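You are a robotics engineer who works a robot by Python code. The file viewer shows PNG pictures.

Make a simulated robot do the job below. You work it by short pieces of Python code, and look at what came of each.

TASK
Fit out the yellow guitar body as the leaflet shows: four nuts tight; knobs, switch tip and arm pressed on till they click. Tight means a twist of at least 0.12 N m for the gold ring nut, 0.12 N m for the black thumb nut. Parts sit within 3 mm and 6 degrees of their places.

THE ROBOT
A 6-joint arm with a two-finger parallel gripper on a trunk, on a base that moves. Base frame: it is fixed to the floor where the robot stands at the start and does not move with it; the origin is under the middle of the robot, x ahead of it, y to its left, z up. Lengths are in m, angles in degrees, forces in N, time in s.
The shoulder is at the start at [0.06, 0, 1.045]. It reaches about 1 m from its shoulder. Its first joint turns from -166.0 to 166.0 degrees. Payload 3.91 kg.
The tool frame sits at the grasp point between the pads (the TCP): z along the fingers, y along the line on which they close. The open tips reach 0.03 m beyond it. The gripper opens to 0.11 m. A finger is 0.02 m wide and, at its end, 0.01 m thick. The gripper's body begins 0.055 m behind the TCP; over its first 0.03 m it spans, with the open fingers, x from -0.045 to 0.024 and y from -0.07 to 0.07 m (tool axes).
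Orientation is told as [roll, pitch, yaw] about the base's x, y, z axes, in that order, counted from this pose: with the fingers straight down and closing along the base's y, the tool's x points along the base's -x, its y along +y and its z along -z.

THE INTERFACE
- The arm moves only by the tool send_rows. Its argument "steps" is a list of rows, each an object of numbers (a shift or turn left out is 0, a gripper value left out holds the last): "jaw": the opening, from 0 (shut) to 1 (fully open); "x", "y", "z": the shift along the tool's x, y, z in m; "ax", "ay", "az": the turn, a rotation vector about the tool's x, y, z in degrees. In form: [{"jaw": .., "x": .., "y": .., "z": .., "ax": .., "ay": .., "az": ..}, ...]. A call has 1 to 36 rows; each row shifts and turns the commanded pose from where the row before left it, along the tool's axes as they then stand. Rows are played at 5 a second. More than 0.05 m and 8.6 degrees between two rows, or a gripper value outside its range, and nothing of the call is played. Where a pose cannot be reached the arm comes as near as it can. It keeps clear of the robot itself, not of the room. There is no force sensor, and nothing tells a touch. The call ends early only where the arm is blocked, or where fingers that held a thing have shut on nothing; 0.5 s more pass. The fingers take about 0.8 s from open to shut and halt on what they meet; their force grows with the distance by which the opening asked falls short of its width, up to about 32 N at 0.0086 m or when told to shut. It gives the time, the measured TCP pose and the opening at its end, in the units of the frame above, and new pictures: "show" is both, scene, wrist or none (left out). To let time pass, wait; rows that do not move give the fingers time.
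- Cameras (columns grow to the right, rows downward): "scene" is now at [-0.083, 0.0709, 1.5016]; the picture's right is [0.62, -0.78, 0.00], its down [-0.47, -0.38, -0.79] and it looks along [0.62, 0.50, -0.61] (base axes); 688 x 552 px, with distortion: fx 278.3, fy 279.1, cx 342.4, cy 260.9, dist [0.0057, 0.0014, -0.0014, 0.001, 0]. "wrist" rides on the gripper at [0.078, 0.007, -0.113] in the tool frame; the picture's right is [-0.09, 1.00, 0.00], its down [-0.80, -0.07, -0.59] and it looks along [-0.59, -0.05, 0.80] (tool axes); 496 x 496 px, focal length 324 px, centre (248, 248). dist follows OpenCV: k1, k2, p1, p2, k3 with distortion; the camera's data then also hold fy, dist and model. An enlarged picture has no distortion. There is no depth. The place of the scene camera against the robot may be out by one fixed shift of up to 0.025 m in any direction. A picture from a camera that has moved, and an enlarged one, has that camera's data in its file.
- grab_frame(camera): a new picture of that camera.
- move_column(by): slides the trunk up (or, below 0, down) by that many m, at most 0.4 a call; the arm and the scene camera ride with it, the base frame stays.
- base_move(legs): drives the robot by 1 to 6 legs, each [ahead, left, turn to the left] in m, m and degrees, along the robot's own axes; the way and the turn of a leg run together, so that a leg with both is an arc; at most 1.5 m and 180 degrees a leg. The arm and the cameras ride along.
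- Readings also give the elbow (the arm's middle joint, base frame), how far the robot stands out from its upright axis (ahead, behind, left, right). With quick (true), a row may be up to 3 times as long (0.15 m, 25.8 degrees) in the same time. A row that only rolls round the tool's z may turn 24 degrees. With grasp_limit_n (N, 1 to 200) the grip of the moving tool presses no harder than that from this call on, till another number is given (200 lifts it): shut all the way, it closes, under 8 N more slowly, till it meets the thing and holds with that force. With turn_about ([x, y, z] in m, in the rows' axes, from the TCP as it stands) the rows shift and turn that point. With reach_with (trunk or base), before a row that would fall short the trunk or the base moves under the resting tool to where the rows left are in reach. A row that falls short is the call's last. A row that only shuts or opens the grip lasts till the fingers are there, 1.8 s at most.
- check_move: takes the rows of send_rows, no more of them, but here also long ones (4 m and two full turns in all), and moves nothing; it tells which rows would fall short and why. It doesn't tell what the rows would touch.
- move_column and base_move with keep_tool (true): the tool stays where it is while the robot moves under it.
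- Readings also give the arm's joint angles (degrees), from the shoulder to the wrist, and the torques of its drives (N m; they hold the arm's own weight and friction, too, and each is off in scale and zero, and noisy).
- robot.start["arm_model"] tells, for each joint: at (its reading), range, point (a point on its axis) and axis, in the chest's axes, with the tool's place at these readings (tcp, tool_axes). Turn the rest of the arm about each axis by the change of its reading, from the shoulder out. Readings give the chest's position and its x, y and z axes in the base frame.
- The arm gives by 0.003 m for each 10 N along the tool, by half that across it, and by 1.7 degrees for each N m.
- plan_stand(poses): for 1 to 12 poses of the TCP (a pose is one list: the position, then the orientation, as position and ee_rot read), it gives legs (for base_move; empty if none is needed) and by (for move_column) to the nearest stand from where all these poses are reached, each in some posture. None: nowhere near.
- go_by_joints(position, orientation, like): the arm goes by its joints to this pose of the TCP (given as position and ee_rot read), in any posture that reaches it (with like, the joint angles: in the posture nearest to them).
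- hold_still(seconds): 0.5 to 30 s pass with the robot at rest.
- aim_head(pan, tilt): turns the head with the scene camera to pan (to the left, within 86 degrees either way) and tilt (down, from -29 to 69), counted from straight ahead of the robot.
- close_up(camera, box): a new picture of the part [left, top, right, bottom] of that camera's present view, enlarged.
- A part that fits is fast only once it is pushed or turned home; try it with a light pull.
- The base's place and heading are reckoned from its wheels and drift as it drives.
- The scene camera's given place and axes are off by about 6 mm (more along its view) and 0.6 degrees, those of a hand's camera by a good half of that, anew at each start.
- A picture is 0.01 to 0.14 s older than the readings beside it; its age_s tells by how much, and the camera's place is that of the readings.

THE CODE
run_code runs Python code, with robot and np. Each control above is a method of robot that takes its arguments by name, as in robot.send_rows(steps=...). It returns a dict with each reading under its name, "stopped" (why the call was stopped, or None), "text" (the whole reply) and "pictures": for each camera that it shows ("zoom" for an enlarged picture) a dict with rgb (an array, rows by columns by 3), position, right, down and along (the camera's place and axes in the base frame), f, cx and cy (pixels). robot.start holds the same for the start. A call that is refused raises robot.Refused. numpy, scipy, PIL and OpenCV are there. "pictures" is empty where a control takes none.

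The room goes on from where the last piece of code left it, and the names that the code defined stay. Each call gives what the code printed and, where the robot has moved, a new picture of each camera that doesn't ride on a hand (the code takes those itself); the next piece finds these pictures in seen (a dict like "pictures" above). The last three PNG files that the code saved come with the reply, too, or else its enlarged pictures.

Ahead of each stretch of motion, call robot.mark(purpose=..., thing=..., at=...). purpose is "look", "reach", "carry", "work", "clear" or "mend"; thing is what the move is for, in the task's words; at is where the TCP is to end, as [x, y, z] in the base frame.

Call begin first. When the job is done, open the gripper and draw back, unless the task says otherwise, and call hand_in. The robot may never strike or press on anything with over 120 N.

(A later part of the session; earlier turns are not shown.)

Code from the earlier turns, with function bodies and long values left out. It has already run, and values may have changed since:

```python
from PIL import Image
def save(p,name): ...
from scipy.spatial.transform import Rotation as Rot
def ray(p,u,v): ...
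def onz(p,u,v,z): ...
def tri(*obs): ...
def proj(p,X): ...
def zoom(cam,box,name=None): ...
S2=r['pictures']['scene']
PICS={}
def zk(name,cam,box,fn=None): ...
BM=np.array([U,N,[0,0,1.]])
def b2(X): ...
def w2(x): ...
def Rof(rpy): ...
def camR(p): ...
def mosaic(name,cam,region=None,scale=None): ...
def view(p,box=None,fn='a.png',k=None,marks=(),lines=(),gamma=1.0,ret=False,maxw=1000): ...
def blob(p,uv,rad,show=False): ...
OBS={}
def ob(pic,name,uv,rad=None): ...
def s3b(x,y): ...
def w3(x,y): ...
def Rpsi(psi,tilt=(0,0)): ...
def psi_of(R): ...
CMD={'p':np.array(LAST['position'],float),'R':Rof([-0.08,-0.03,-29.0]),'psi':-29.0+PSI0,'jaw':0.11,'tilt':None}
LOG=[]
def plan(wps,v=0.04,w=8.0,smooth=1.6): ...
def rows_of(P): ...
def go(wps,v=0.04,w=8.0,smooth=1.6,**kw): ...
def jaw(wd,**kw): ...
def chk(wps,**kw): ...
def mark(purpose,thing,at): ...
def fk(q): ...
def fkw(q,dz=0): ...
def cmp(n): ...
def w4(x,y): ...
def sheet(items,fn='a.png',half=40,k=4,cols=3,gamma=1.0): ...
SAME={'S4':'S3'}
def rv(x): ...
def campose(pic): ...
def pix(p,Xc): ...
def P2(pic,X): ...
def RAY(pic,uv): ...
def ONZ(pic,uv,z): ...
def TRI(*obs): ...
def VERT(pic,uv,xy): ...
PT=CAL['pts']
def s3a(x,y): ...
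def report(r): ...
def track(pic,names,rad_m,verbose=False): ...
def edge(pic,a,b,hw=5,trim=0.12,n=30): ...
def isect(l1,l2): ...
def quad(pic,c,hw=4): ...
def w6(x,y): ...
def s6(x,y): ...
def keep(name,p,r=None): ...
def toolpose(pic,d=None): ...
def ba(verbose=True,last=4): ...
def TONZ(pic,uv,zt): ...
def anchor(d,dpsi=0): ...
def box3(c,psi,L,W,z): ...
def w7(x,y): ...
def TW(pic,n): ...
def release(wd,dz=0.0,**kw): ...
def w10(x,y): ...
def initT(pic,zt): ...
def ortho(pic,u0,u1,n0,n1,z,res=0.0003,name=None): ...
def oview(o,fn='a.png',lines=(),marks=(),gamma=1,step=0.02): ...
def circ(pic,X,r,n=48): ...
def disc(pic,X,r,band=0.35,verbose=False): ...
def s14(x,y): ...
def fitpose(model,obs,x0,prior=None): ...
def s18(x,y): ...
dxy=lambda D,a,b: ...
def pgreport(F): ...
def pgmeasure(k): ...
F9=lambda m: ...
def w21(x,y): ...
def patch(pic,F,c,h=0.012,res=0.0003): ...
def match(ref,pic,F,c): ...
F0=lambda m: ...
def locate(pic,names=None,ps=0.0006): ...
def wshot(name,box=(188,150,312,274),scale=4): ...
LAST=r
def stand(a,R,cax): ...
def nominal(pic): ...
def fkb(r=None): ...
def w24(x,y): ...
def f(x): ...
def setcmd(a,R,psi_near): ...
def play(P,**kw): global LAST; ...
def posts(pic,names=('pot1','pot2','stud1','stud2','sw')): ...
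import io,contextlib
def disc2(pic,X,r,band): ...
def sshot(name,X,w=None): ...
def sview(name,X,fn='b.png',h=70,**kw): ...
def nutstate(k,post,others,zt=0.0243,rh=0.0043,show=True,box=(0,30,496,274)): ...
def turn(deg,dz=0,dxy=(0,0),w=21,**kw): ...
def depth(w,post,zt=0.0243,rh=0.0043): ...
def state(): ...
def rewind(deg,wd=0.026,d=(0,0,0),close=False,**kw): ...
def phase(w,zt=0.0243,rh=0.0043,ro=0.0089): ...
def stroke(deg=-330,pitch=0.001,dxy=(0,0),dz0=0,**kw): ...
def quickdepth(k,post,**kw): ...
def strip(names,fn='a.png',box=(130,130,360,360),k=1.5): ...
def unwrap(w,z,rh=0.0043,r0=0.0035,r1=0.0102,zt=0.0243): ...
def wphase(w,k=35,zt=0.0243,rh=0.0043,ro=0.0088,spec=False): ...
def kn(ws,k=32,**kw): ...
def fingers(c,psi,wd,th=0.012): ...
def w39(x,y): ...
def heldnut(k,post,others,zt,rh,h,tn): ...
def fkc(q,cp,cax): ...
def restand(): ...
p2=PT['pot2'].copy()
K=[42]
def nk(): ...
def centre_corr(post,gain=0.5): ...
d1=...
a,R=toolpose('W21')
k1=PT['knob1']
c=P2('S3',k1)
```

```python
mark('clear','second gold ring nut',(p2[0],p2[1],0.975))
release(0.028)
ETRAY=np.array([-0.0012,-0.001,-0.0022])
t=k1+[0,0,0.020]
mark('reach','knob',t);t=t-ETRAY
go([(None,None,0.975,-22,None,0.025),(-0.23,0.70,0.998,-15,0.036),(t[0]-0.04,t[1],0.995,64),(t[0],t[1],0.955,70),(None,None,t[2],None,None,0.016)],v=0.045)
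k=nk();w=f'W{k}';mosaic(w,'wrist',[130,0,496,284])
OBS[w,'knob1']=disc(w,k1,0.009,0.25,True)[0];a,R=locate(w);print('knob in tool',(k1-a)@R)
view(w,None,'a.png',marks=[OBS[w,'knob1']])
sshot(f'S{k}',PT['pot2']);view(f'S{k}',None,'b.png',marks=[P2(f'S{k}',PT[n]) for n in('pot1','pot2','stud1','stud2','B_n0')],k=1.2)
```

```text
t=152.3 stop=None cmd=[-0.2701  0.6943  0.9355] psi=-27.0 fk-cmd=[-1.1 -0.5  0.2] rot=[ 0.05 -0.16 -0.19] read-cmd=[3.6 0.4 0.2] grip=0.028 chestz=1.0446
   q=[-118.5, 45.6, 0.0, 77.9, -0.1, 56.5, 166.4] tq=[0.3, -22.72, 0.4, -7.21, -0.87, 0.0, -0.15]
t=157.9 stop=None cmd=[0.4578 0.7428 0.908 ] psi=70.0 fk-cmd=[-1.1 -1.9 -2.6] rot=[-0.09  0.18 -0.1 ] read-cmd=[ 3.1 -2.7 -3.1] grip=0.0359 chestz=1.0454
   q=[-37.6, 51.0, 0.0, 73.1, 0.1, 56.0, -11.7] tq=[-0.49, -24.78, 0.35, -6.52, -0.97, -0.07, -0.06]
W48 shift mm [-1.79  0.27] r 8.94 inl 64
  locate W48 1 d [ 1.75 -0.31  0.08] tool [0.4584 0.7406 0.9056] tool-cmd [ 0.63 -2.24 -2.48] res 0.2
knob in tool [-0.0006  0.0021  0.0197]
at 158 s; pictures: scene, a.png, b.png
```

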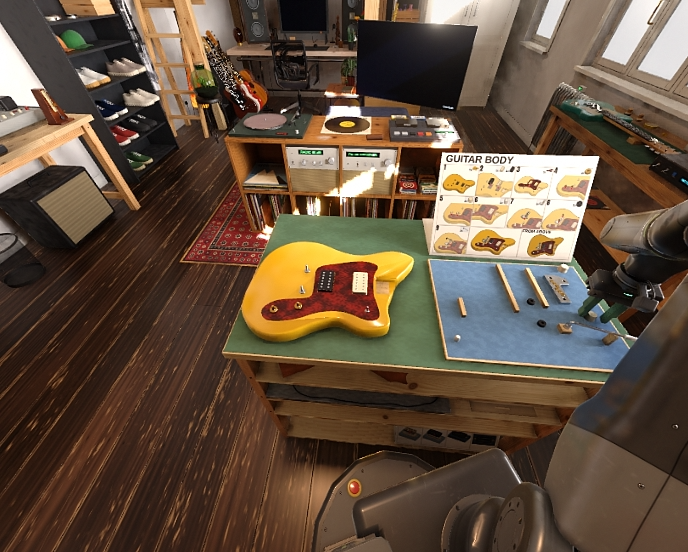

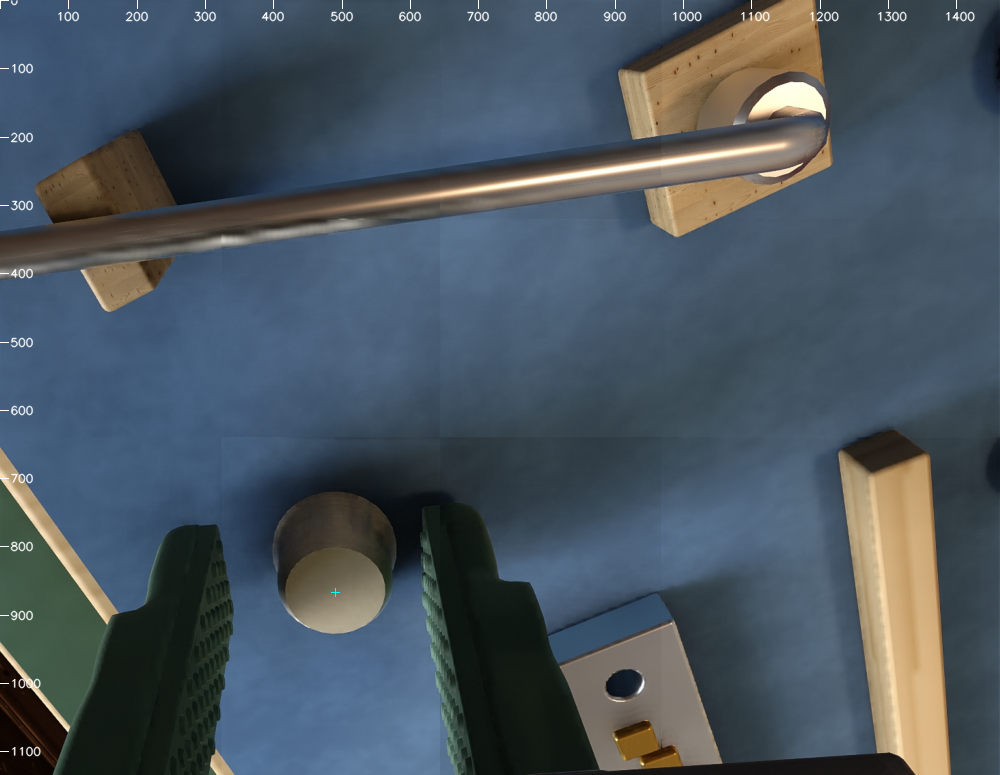

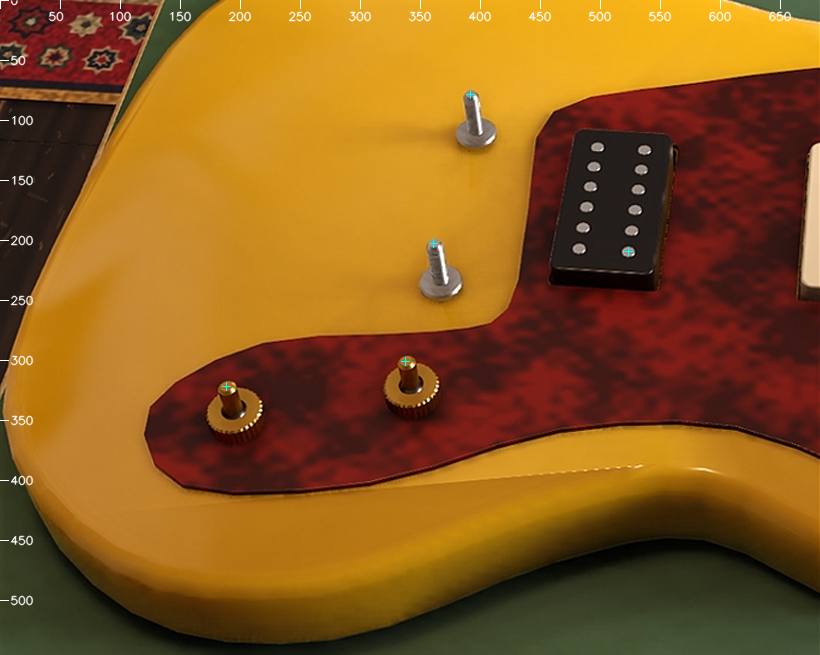

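```python
OBS[w,'br_a']=disc(w,PT['br_a'],0.0037,0.2,True)[0]
s=state();s[:2]+=(k1-a)[:2];s[4]=0;play(np.array([s,s]),grasp_limit_n=200)
assert 0.017<LAST['grip_width']<0.024
zk1=fkb()[0][2]-k1[2];print(zk1)
EG=np.array([-0.0012,0.0003,-0.0005]);p1=PT['pot1'].copy()
mark('carry','knob',(p1[0],p1[1],0.948))
t=p1-EG
go([(None,None,0.96,None,None,0.025),(0.41,0.74,1.0,74),(t[0]+0.04,t[1],1.0,114),(t[0],t[1],0.985,118,None,0.03),(None,None,0.9655,None,None,0.012)],v=0.045)
need=heldnut(nk(),'pot1',('pot2','stud1'),zk1,0.009,0.016,'T_k1')
```

```text
W48 shift mm [ 0.04 -0.46] r 3.58 inl 51
t=158.5 stop=None cmd=[0.456  0.7441 0.908 ] psi=70.0 fk-cmd=[-1.5 -1.2 -1. ] rot=[-0.08  0.18 -0.1 ] read-cmd=[ 2.7 -2.6 -0.1] grip=0.0228 chestz=1.0454
   q=[-37.9, 50.9, 0.0, 73.0, 0.1, 56.2, -11.4] tq=[-0.07, -23.97, 0.45, -6.29, -0.79, 0.07, -0.03]
0.021171157293439435
t=164.5 stop=None cmd=[-0.3285  0.6797  0.9655] psi=118.0 fk-cmd=[-1.  -0.6  0.6] rot=[-0.14 -0.14 -0.29] read-cmd=[ 4.   1.1 -0.3] grip=0.0226 chestz=1.0451
   q=[-123.3, 46.4, 0.0, 70.2, 0.1, 63.5, 26.2] tq=[0.56, -22.8, 0.16, -7.46, -0.94, 0.12, -0.16]
   pot2 [-0.63  0.76] 2.01 61
   stud1 [-0.78  0.83] 2.01 54
  locate W49 2 d [ 0.71 -0.56 -0.26] tool [-0.3288  0.6786  0.9658] tool-cmd [-0.32 -1.15  0.29] res 0.8
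W49 shift mm [-0.49  0.71] r 8.96 inl 67
S49 shift mm [ 0.37 -0.17] r 9.0 inl 57
  by two cameras [-0.0016 -0.0001  0.0228] [0.08, 0.08]
nut in tool [-0.0006  0.0001  0.0212] bottom [-0.3291  0.6789  0.9286] post [-0.3297  0.68    0.9246] need [-0.63  1.09 -4.03]
at 165 s; pictures: scene, a.png, b.png
```

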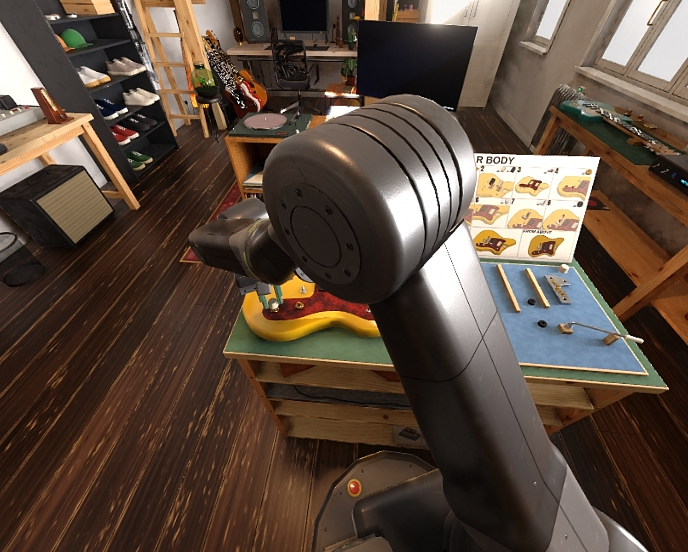

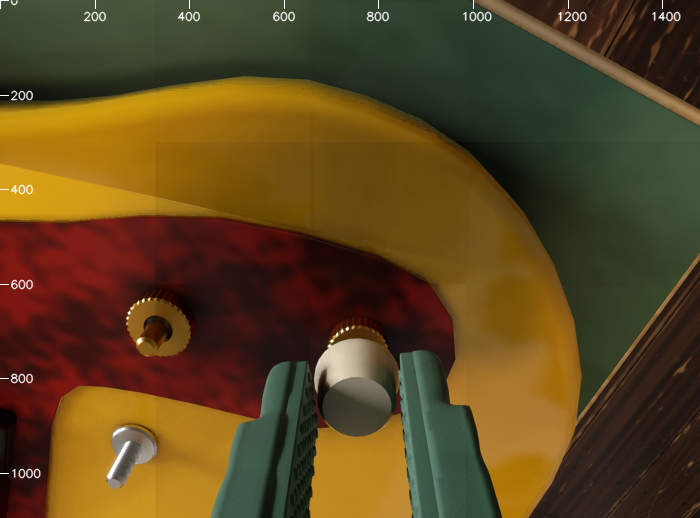

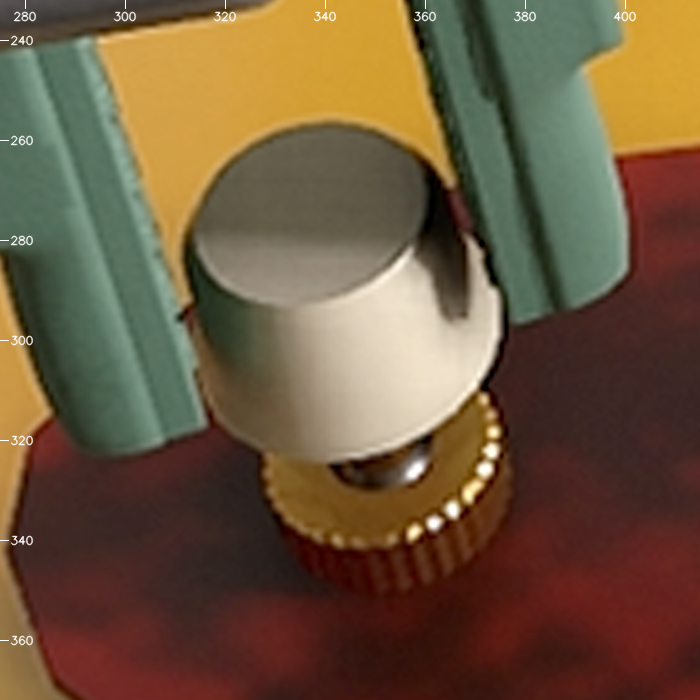

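```python
def jac(q):
    p0,_=fk(q);J=[]
    for j in range(7):
        q2=np.array(q,float);q2[j]+=0.01;J.append((fk(q2)[0]-p0)/np.radians(0.01))
    return np.array(J)
def force(ref,r=None):
    """force of the room on the hand, bench axes, from the change of the drive torques against a free reading"""
    r=r or LAST;J=jac(r['joint angles']);d=np.array(r['joint torques'])-ref['joint torques'];sg=np.array([.4,.4,1e3,.3,.07,.07,1e3])
    f=np.linalg.lstsq(J/sg[:,None],-d/sg,rcond=None)[0];return np.round(b2(np.array(r['chest axes']).T@f),1)
def partstate(post,others,zt,rh,box=(60,100,330,274),ref=None):
    k=nk();w=f'W{k}';mosaic(w,'wrist',list(box))
    with contextlib.redirect_stdout(io.StringIO()): posts(w,others);a,R=locate(w)
    uv,c,r_,ni=disc2(w,a+R@[0,0,zt],rh,0.3)
    print(f'[{k}] tool',a,'tool-post',np.round((a-PT[post])*1000,2),'part in tool',np.round(TONZ(w,uv,zt)*1000,2),'r',round(r_*1000,2),ni,'top if on axis',VERT(w,uv,PT[post]),'force',force(ref or FREE))
    A=view(w,[uv[0]-190,uv[1]-220,uv[0]+190,uv[1]+160],k=1.34,gamma=0.75,ret=True)
    cc=sshot(f'S{k}',PT[post]-[0,0,0.005],w);B=view(f'S{k}',[cc[0]-60,cc[1]-60,cc[0]+60,cc[1]+60],k=4.25,gamma=0.75,ret=True)
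    Image.fromarray(np.hstack([A[:505,:505],B[:505,:505]])).save(f'p{k}.png');return a,R
FREE=LAST;c0=b2(CMD['p'])
go([(c0[0]-0.0005,c0[1]+0.0008,0.963),(None,None,0.954)],v=0.005)
partstate('pot1',('pot2','stud1'),zk1,0.009);
```

```text
t=165.8 stop=None cmd=[-0.329   0.6805  0.954 ] psi=118.0 fk-cmd=[-0.9 -1.  -1.1] rot=[-0.2  -0.22 -0.39] read-cmd=[ 2.7 -0.1 -1.6] grip=0.0226 chestz=1.0451
   q=[-123.3, 47.5, 0.0, 70.6, 0.1, 62.1, 26.3] tq=[0.35, -23.69, 0.38, -7.67, -0.87, 0.09, -0.18]
[50] tool [-0.3296  0.6795  0.9532] tool-post [ 0.13 -0.55 28.65] part in tool [-0.6   0.11 21.17] r 8.99 62 top if on axis (np.float64(0.932), np.float64(0.21)) force [ 0.4  0.5 -1.2]
at 166 s; pictures: scene, p50.png
```

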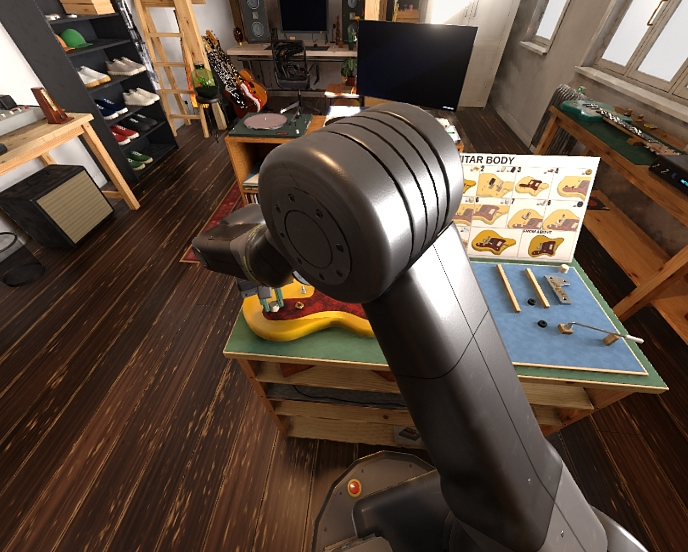

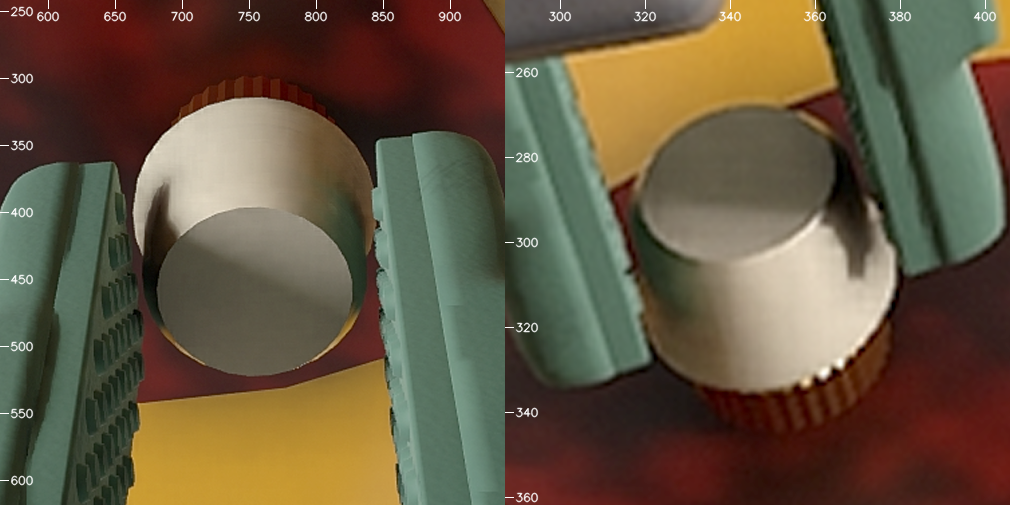

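```python
FREE=LAST
mark('work','knob',(p1[0],p1[1],0.949))
go([(None,None,0.9455)],v=0.004)
partstate('pot1',('pot2','stud1'),zk1,0.009);
```

```text
t=166.7 stop=None cmd=[-0.329   0.6805  0.9455] psi=118.0 fk-cmd=[-0.6 -0.4  6.1] rot=[-0.15 -0.18 -0.39] read-cmd=[2.6 1.1 5.3] grip=0.0226 chestz=1.0459
   q=[-123.2, 47.8, 0.0, 70.4, 0.1, 62.0, 26.2] tq=[0.67, -15.87, 0.11, -4.76, -0.42, -0.9, -0.2]
[51] tool [-0.3292  0.6797  0.9514] tool-post [ 0.56 -0.34 26.81] part in tool [-0.6   0.22 21.17] r 9.0 65 top if on axis (np.float64(0.9302), np.float64(0.15)) force [ 2.9 -3.8 14.9]
at 167 s; pictures: scene, p51.png
```

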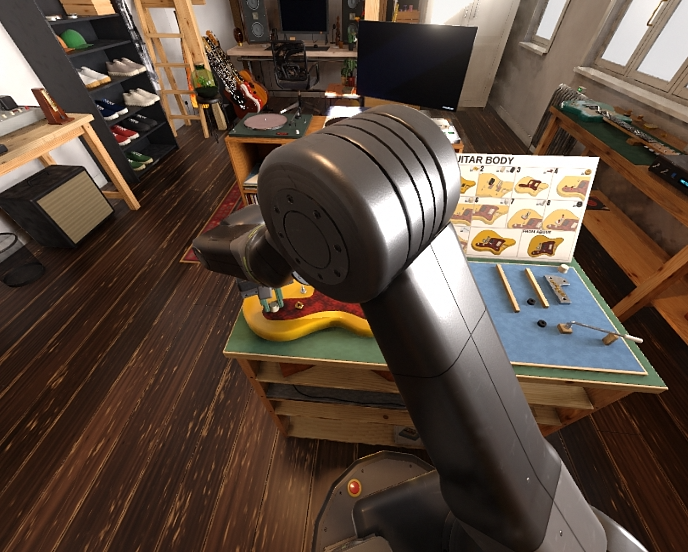

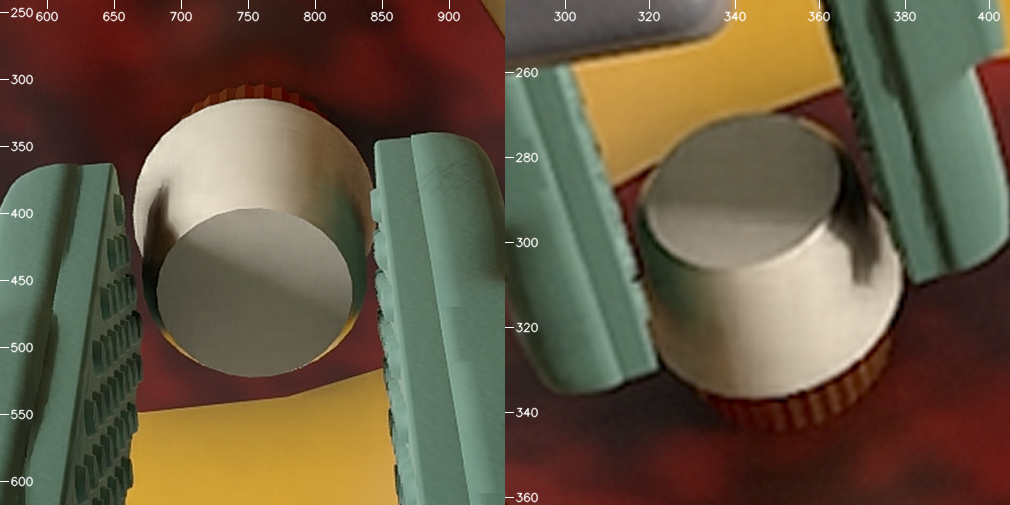

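```python
go([(None,None,0.9400)],v=0.004)
partstate('pot1',('pot2','stud1'),zk1,0.009);
```

```text
t=167.6 stop=None cmd=[-0.329   0.6805  0.94  ] psi=118.0 fk-cmd=[-0.8 -0.5  9.7] rot=[-0.04 -0.32 -0.31] read-cmd=[1.5 1.3 9.3] grip=0.0233 chestz=1.0446
   q=[-123.3, 48.1, 0.0, 70.3, -0.1, 61.9, 26.3] tq=[-0.88, -11.69, 0.36, -3.41, 0.2, -1.29, -0.1]
[52] tool [-0.3295  0.6799  0.9496] tool-post [ 0.21 -0.17 25.04] part in tool [-1.29  0.04 21.17] r 9.12 64 top if on axis (np.float64(0.9301), np.float64(0.07)) force [ 5.4 -3.6 22.2]
at 168 s; pictures: scene, p52.png
```

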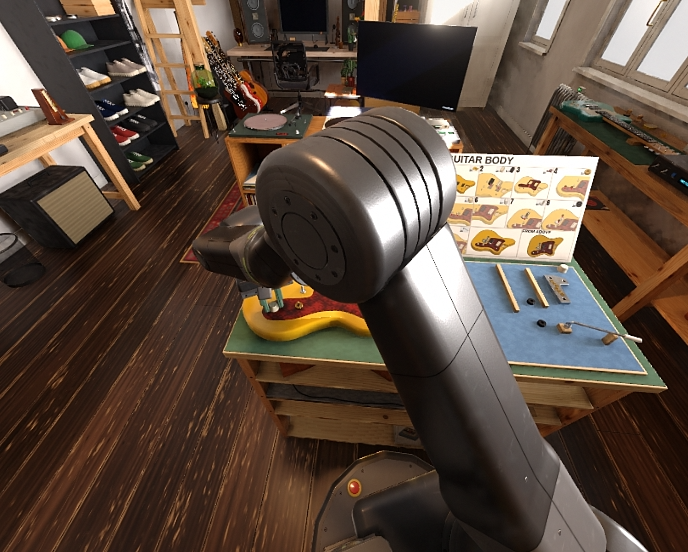

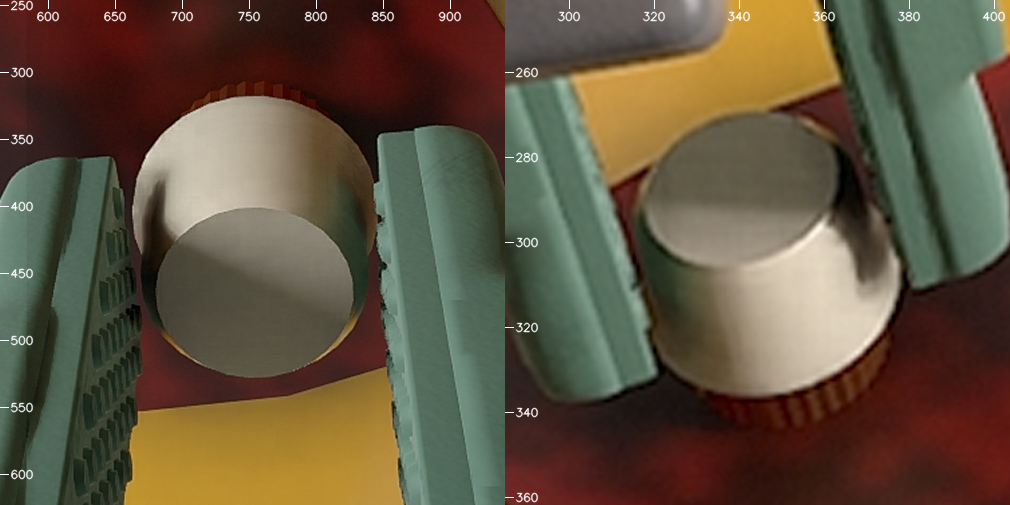

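```python
go([(None,None,0.9525)],v=0.006)
partstate('pot1',('pot2','stud1'),zk1-0.0016,0.009);
```

```text
t=168.6 stop=None cmd=[-0.329   0.6805  0.9525] psi=118.0 fk-cmd=[-0.8 -0.8 -3. ] rot=[-0.3  -0.52 -0.24] read-cmd=[ 1.5  1.5 -3.2] grip=0.0231 chestz=1.0437
   q=[-123.3, 47.9, 0.0, 70.5, 0.0, 62.1, 26.2] tq=[0.79, -27.69, 0.19, -9.68, -1.39, -0.35, -0.11]
[53] tool [-0.3296  0.6799  0.9496] tool-post [ 0.07 -0.18 25.  ] part in tool [-0.33  0.1  19.57] r 9.03 64 top if on axis (np.float64(0.93), np.float64(0.01)) force [ 1.1 -1.8 -5.8]
at 169 s; pictures: scene, p53.png
```

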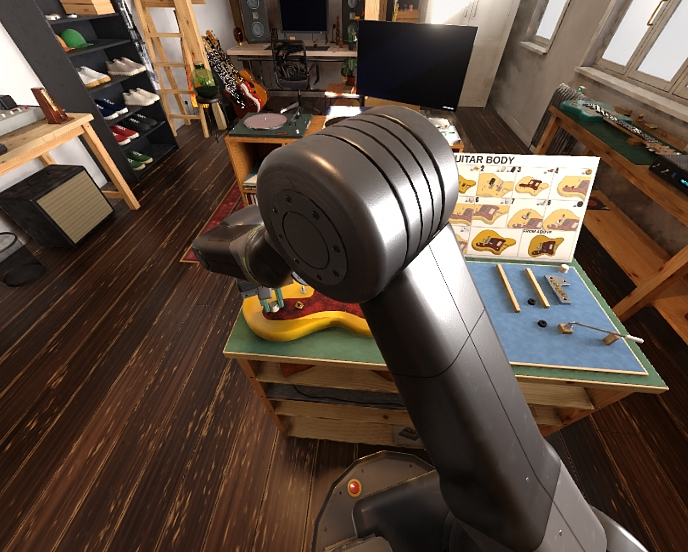

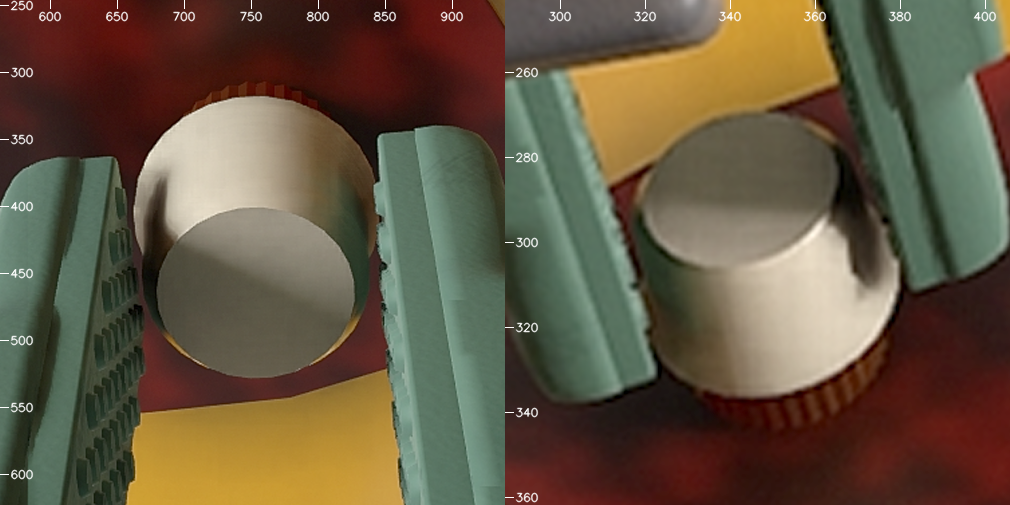

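```python
mark('clear','knob',(p1[0],p1[1],0.97))
release(0.032,-0.002)
p2=PT['pot2'].copy();e=np.array([-0.0009,-0.0003,-0.0003]);t=np.array([p2[0],p2[1],0.9355])
mark('reach','second gold ring nut',t);t=t-e
go([(None,None,0.969,None,None,0.015),(p1[0]+0.012,p1[1]+0.003,0.974),(t[0]-0.008,t[1]-0.002,0.97,None,0.028),(t[0],t[1],0.962),(None,None,t[2],None,None,0.012)],v=0.025)
quickdepth(nk(),'pot2');kn([f'W{K[0]}']);FREE=LAST
a,R=toolpose(f'W{K[0]}');s=state();s[:2]+=0.7*(p2-a)[:2];s[4]=0
mark('work','second gold ring nut',(p2[0],p2[1],0.9355))
play(np.array([s,s]),grasp_limit_n=26);print(force(FREE))
def tiny(d):
    s=state();s[3]+=d
    with contextlib.redirect_stdout(io.StringIO()): r=play(np.array([s]))
    a,R=fkb();e=Rot.from_matrix(R@(BM@CMD['R']).T).as_rotvec(degrees=True)
    print(f"psi {CMD['psi']:.2f} q7 {r['joint angles'][6]} lag {e[2]:.2f} tq7 {r['joint torques'][6]} grip {r['grip_width']} F {force(FREE)}");return r['joint torques'][6]
for i in range(4): tiny(-0.3)
```

```text
t=169.5 stop=None cmd=[-0.329   0.6805  0.9505] psi=118.0 fk-cmd=[-1.9  1.   0.3] rot=[-0.08 -0.06  0.01] read-cmd=[ 1.7  2.7 -1. ] grip=0.0319 chestz=1.0441
   q=[-123.2, 47.8, 0.0, 70.4, 0.1, 61.8, 25.8] tq=[-0.14, -24.37, 0.42, -6.72, -0.88, -0.09, -0.11]
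t=171.4 stop=None cmd=[-0.2706  0.6951  0.9358] psi=118.0 fk-cmd=[-1.3 -0.  -0.8] rot=[-0.08 -0.05 -0.  ] read-cmd=[ 2.6  1.7 -0.9] grip=0.0288 chestz=1.044
   q=[-118.4, 45.8, 0.0, 77.6, 0.1, 56.6, 21.0] tq=[-0.28, -22.82, 0.71, -6.44, -0.97, -0.1, -0.08]
  [54] depth 13.08 post in tool [ 0.13  0.28 10.3 ] tool-post [ 0.18  0.27 10.3 ]
W54 world (3.3, 0.117) in hand 9.1
t=172.6 stop=None cmd=[-0.2708  0.6949  0.9358] psi=118.0 fk-cmd=[-1.5  0.3 -0.4] rot=[-0.15 -0.14  0.  ] read-cmd=[ 1.6  1.5 -0.8] grip=0.0179 chestz=1.044
   q=[-118.4, 45.8, 0.0, 77.5, 0.1, 56.8, 21.0] tq=[0.53, -23.06, 0.34, -5.37, -1.01, 0.51, -0.07]
[-2.7  1.4 -0.9]
psi 117.70 q7 21.5 lag -0.20 tq7 -0.1 grip 0.0179 F [-0.3  1.4  1.8]
psi 117.40 q7 21.6 lag -0.00 tq7 -0.1 grip 0.0179 F [-0.5  0.9  2. ]
psi 117.10 q7 22.1 lag -0.20 tq7 -0.08 grip 0.0179 F [-2.4  1.5 -0.4]
psi 116.80 q7 22.2 lag 0.06 tq7 -0.05 grip 0.0179 F [-0.7  4.6 -1.1]
at 174 s; pictures: scene, 540_zoom.png
```

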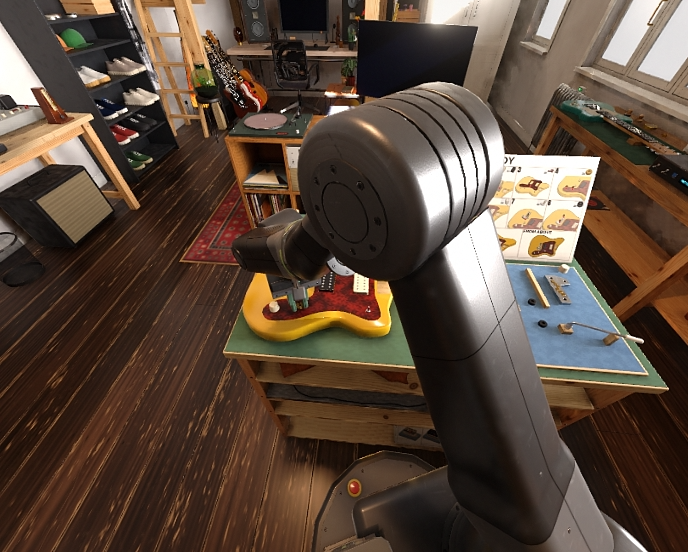

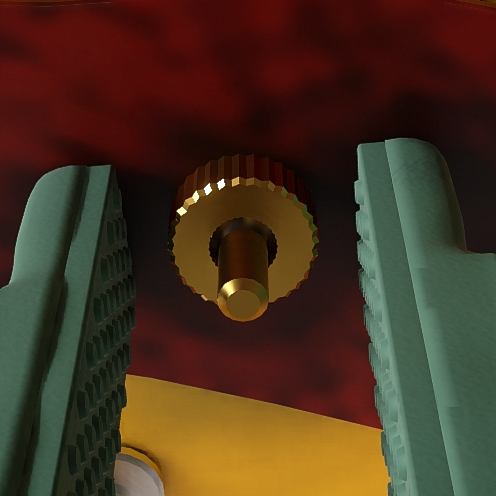

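```python
for d in (-13,-2,-2): tiny(d)
quickdepth(nk(),'pot2');kn([f'W{K[0]}'])
```

```text
psi 103.80 q7 35.1 lag 0.20 tq7 0.01 grip 0.0172 F [ 0.1 -0.2 -1. ]
psi 101.80 q7 36.8 lag 0.30 tq7 0.06 grip 0.017 F [ 1.2 -1.   2.2]
psi 99.80 q7 38.7 lag 0.71 tq7 0.11 grip 0.017 F [ 1.1 -1.2  1.7]
  [55] depth 13.24 post in tool [-1.08  0.1  11.  ] tool-post [ 0.27 -1.06 11.  ]
W55 world (2.7, 0.102) in hand 3.4
at 176 s; pictures: scene, 558_zoom.png
```

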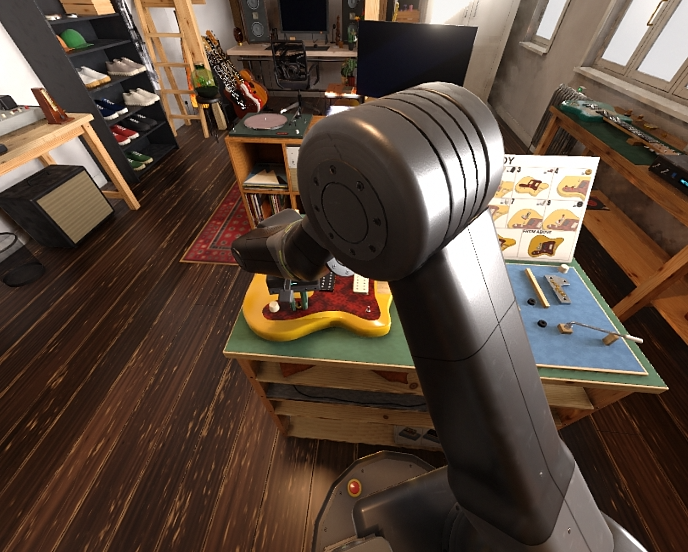

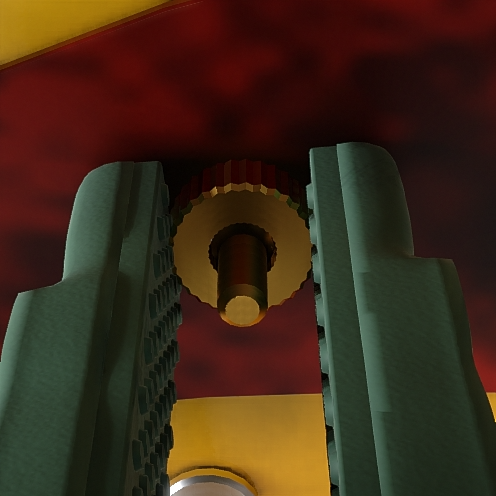

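```python
ba(False);restand();ba(last=1);k2=PT['knob2'].copy();print(k2)
mark('clear','second gold ring nut',(p2[0],p2[1],0.975))
release(0.028)
ETRAY=np.array([0.0,-0.0018,-0.002])
t=k2+[0,0,0.0207]
mark('reach','second knob',t);t=t-ETRAY
go([(None,None,0.975,None,None,0.025),(-0.23,0.705,0.998,98,0.037),(t[0]-0.04,t[1]-0.015,0.99,86),(t[0],t[1],0.955,85),(None,None,t[2],None,None,0.016)],v=0.045)
k=nk();w=f'W{k}';mosaic(w,'wrist',[188,0,496,284])
OBS[w,'knob2']=disc(w,k2,0.009,0.25,True)[0];a,R=locate(w);print('knob in tool',(k2-a)@R)
view(w,None,'a.png',marks=[OBS[w,'knob2']]+[P2(w,PT[n]) for n in('br_b','br_c')])
sshot(f'S{k}',PT['pot2']);view(f'S{k}',None,'b.png',marks=[P2(f'S{k}',PT[n]) for n in('pot2','stud1','stud2','B_n0')],k=1.2)
```

```text
stand [-0.0022  0.0003  0.0033]
cost 192.2 dof 496 he [ 2.97  1.38 -3.54] [ 0.2  -0.03  0.39] sd [0.19 0.18 0.58] [0.05 0.07 0.04] fing [0.0096 0.0007 0.03  ]
  W55 [ 0.29 -0.32 -0.22] [-0. -0. -0.]
[0.4663 0.9068 0.886 ]
t=176.8 stop=None cmd=[-0.2708  0.6949  0.9358] psi=99.8 fk-cmd=[-1.3 -0.1 -0.6] rot=[ 0.05 -0.16 -0.01] read-cmd=[ 0.9  0.3 -1.4] grip=0.028 chestz=1.044
   q=[-118.5, 45.8, 0.0, 77.6, -0.1, 56.6, 39.4] tq=[0.3, -22.53, 0.22, -7.0, -0.91, 0.14, -0.14]
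t=182.5 stop=None cmd=[0.4663 0.9086 0.9087] psi=85.0 fk-cmd=[-1.  -1.7 -1. ] rot=[-0.12  0.18  0.11] read-cmd=[ 3.3 -2.2 -1.2] grip=0.036 chestz=1.0449
   q=[-44.0, 67.9, 0.0, 36.7, 0.1, 75.5, -20.5] tq=[-0.01, -30.4, 0.09, -8.33, -1.03, 0.02, -0.03]
W56 shift mm [-0.33  0.9 ] r 9.01 inl 59
  locate W56 1 d [ 0.36 -0.7  -0.32] tool [0.4657 0.9062 0.9074] tool-cmd [-0.61 -2.41 -1.29] res 0.1
knob in tool [-0.0007 -0.0006  0.0214]
at 183 s; pictures: scene, a.png, b.png
```

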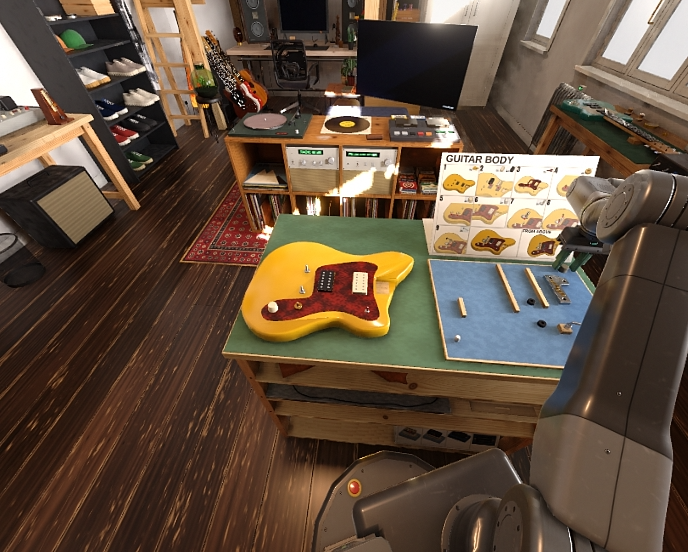

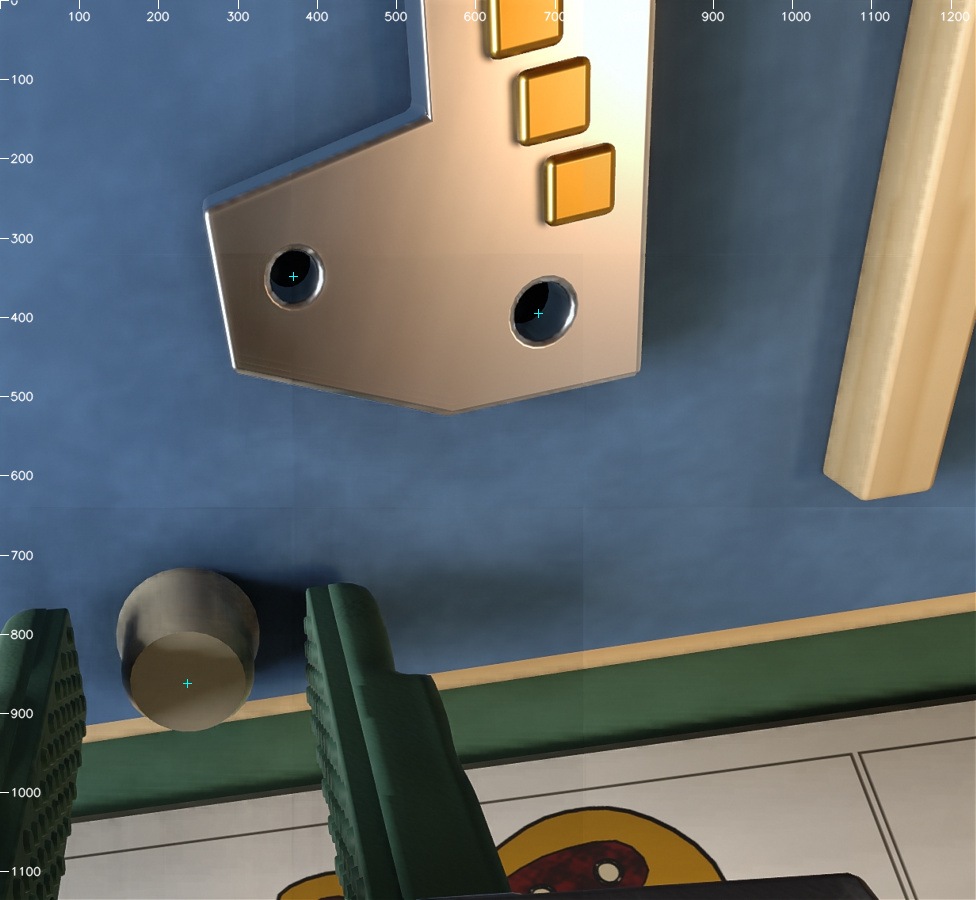

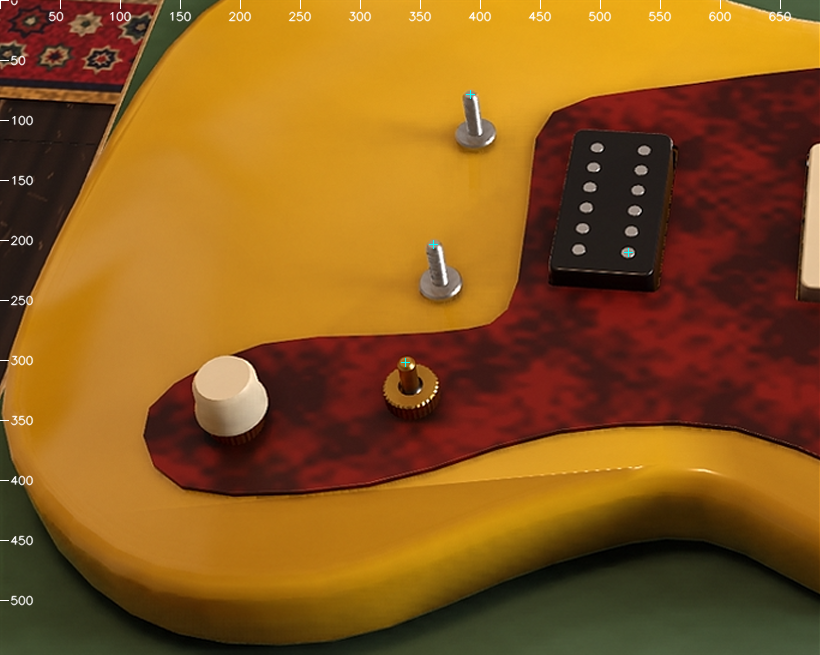

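```python
def w56(x,y): return np.array([x,y])*1136/900
OBS[w,'br_b']=disc(w,ONZ(w,w56(544,311.5),PT['br_b'][2]),0.0037,0.12,True)[0];OBS[w,'br_c']=disc(w,ONZ(w,w56(294.5,276.5),PT['br_b'][2]),0.0033,0.12,True)[0]
jaw(0.0,grasp_limit_n=200)
assert 0.017<LAST['grip_width']<0.025
zk2=fkb()[0][2]-k2[2];print(zk2)
EG=np.array([-0.0007,-0.0002,-0.0003]);p2=PT['pot2'].copy()
mark('carry','second knob',(p2[0],p2[1],0.951))
t=p2-EG-(BM@Rpsi(112))@[-0.0007,0,0]
go([(None,None,0.95,None,None,0.025),(0.425,0.89,0.995,87),(t[0]+0.04,t[1]+0.01,1.0,110),(t[0],t[1],0.985,112,None,0.03),(None,None,0.9655,None,None,0.012)],v=0.045)
k=nk();w=f'W{k}';mosaic(w,'wrist',[0,100,430,284]);posts(w,('stud1',))
PT['K1']=np.r_[PT['pot1'][:2],PT['pot1'][2]+0.0054];OBS[w,'K1']=disc(w,PT['K1'],0.009,0.2,True)[0];OBS['S56','K1']=disc('S56',PT['K1'],0.009,0.2,True)[0];OBS['W53','K1']=disc('W53',PT['K1'],0.009,0.2,True)[0]
a,R=locate(w);uv,c,r_=disc(w,a+R@[-0.0005,0,zk2],0.009,0.25,True);T=TONZ(w,uv,zk2);b=a+R@(T+[0,0,0.016]);print(T,'need',np.round((p2-b)*1000,2))
view(w,None,'a.png',marks=[uv,OBS[w,'K1'],P2(w,PT['stud1'])]);sshot(f'S{k}',p2,w);sview(f'S{k}',p2)
```

```text
W56 shift mm [ 0.25 -0.05] r 3.65 inl 65
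W56 shift mm [0.06 0.01] r 3.16 inl 59
t=183.3 stop=None cmd=[0.4663 0.9086 0.9087] psi=85.0 fk-cmd=[-0.9 -1.8 -1.6] rot=[-0.21  0.23  0.01] read-cmd=[ 3.1 -2.  -1.5] grip=0.0224 chestz=1.0449
   q=[-44.0, 68.0, 0.0, 36.6, 0.1, 75.6, -20.4] tq=[-0.02, -30.45, 0.41, -7.98, -0.98, -0.02, -0.12]
0.02105169982255939
t=189.1 stop=None cmd=[-0.2706  0.6943  0.9655] psi=112.0 fk-cmd=[ 0.2 -0.2 -1.2] rot=[ 0.12  0.05 -0.26] read-cmd=[ 1.   0.9 -1. ] grip=0.0224 chestz=1.0459
   q=[-118.4, 43.1, 0.0, 76.9, 0.0, 59.8, 27.3] tq=[0.13, -21.78, 0.51, -7.47, -1.04, -0.01, -0.04]
   stud1 [ 0.31 -0.2 ] 2.0 46
W57 shift mm [ 0.39 -0.07] r 9.0 inl 62
S56 shift mm [-0.1   0.03] r 9.05 inl 53
W53 shift mm [ 0.   -0.01] r 9.03 inl 66
  locate W57 2 d [-0.26 -0.02  0.23] tool [-0.2707  0.694   0.9645] tool-cmd [-0.08 -0.26 -1.  ] res 0.2
W57 shift mm [-0.16  0.08] r 8.98 inl 66
[-0.0006  0.0001  0.0211] need [-0.51  0.08 -2.65]
at 189 s; pictures: scene, a.png, b.png
```

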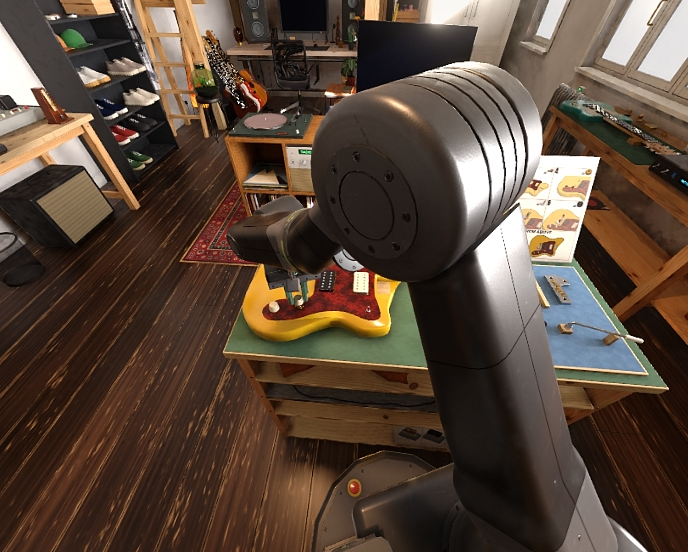

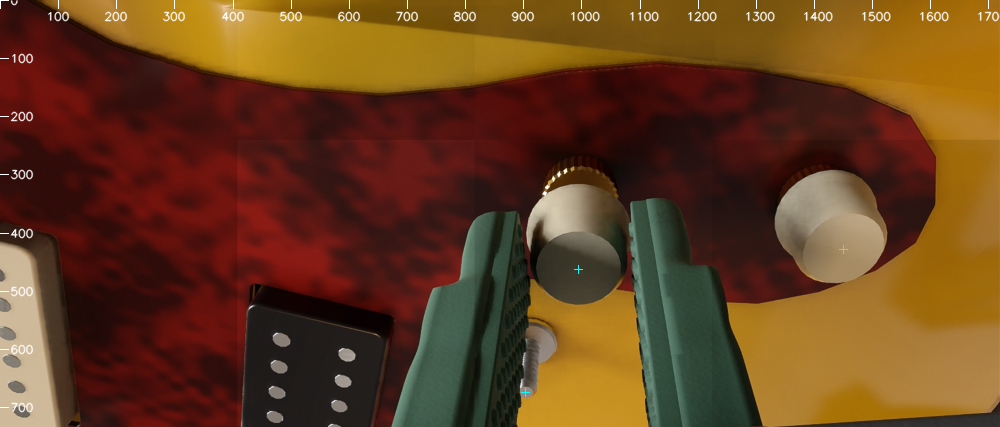

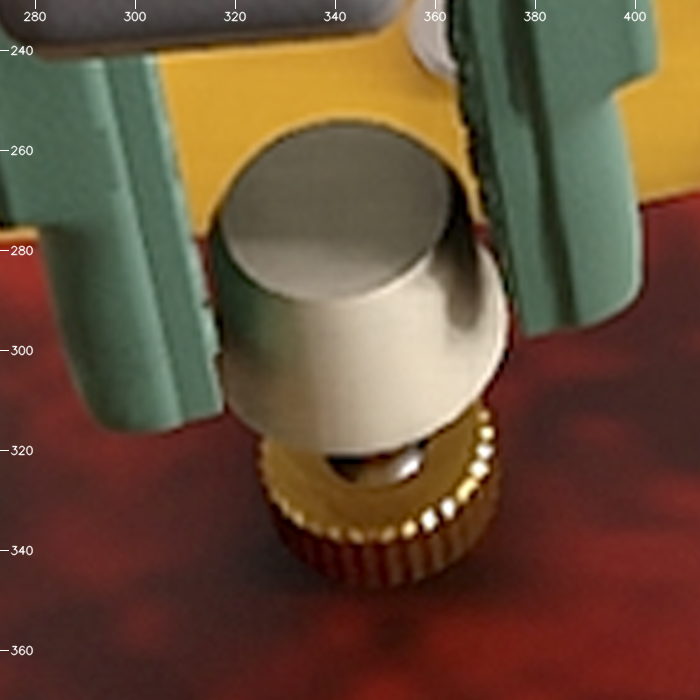

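```python
_posts=posts
def posts(pic,names=()):
    _posts(pic,[n for n in names if n[0] not in 'KBC'])
    for n in names:
        if n[0]=='K':
            try: u,c,r_,ni=disc2(pic,PT[n],0.009,0.25)
            except Exception: continue
            if ni>45 and abs(r_-0.009)<0.0003: OBS[pic,n]=u
        elif n[0] in 'BC': track(pic,[n],0.0024)
FREE=LAST;c0=b2(CMD['p'])
go([(c0[0]-0.0003,c0[1]+0.0001,0.963),(None,None,0.955)],v=0.005)
f=force(FREE);print(f);assert f[2]<5
mark('work','second knob',(p2[0],p2[1],0.951))
go([(None,None,0.943)],v=0.005)
a,R=partstate('pot2',('K1',),zk2,0.009,box=(188,120,436,244))
go([(None,None,a[2]+0.003)],v=0.006)
partstate('pot2',('K1',),zk2,0.009,box=(188,120,436,244));
```

```text
t=190.2 stop=None cmd=[-0.2709  0.6944  0.955 ] psi=112.0 fk-cmd=[-0.7 -1.2 -0.2] rot=[ 0.18 -0.   -0.22] read-cmd=[ 3.   1.3 -1.2] grip=0.0224 chestz=1.0459
   q=[-118.6, 43.9, 0.0, 77.3, -0.1, 58.6, 27.5] tq=[-0.59, -21.95, 0.31, -6.76, -0.62, -0.03, -0.07]
[1.2 1.6 0.6]
t=191.4 stop=None cmd=[-0.2709  0.6944  0.943 ] psi=112.0 fk-cmd=[-0.8 -0.5  8.1] rot=[ 0.38 -0.04 -0.32] read-cmd=[2.2 1.  7.5] grip=0.0228 chestz=1.0453
   q=[-118.6, 44.5, 0.0, 77.1, -0.3, 58.2, 27.7] tq=[-1.7, -10.46, 0.69, -2.24, 0.55, -0.72, -0.08]
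[58] tool [-0.2713  0.6939  0.951 ] tool-post [ 0.26 -0.77 26.15] part in tool [-1.01  0.08 21.05] r 9.03 58 top if on axis (np.float64(0.9304), np.float64(0.1)) force [ 4.3 -0.1 22. ]
t=192.4 stop=None cmd=[-0.2709  0.6944  0.954 ] psi=112.0 fk-cmd=[-0.2 -0.  -2.6] rot=[ 0.22 -0.06 -0.35] read-cmd=[ 2.3  1.1 -3.6] grip=0.0226 chestz=1.0447
   q=[-118.5, 44.2, 0.0, 77.4, -0.2, 58.2, 27.6] tq=[-0.51, -25.67, 0.47, -7.99, -0.85, 0.02, -0.23]
[59] tool [-0.271   0.6938  0.9511] tool-post [ 0.53 -0.93 26.25] part in tool [-1.21  0.05 21.05] r 9.06 63 top if on axis (np.float64(0.9304), np.float64(0.13)) force [ 1.1  2.2 -5.6]
at 192 s; pictures: scene, p58.png, p59.png
```

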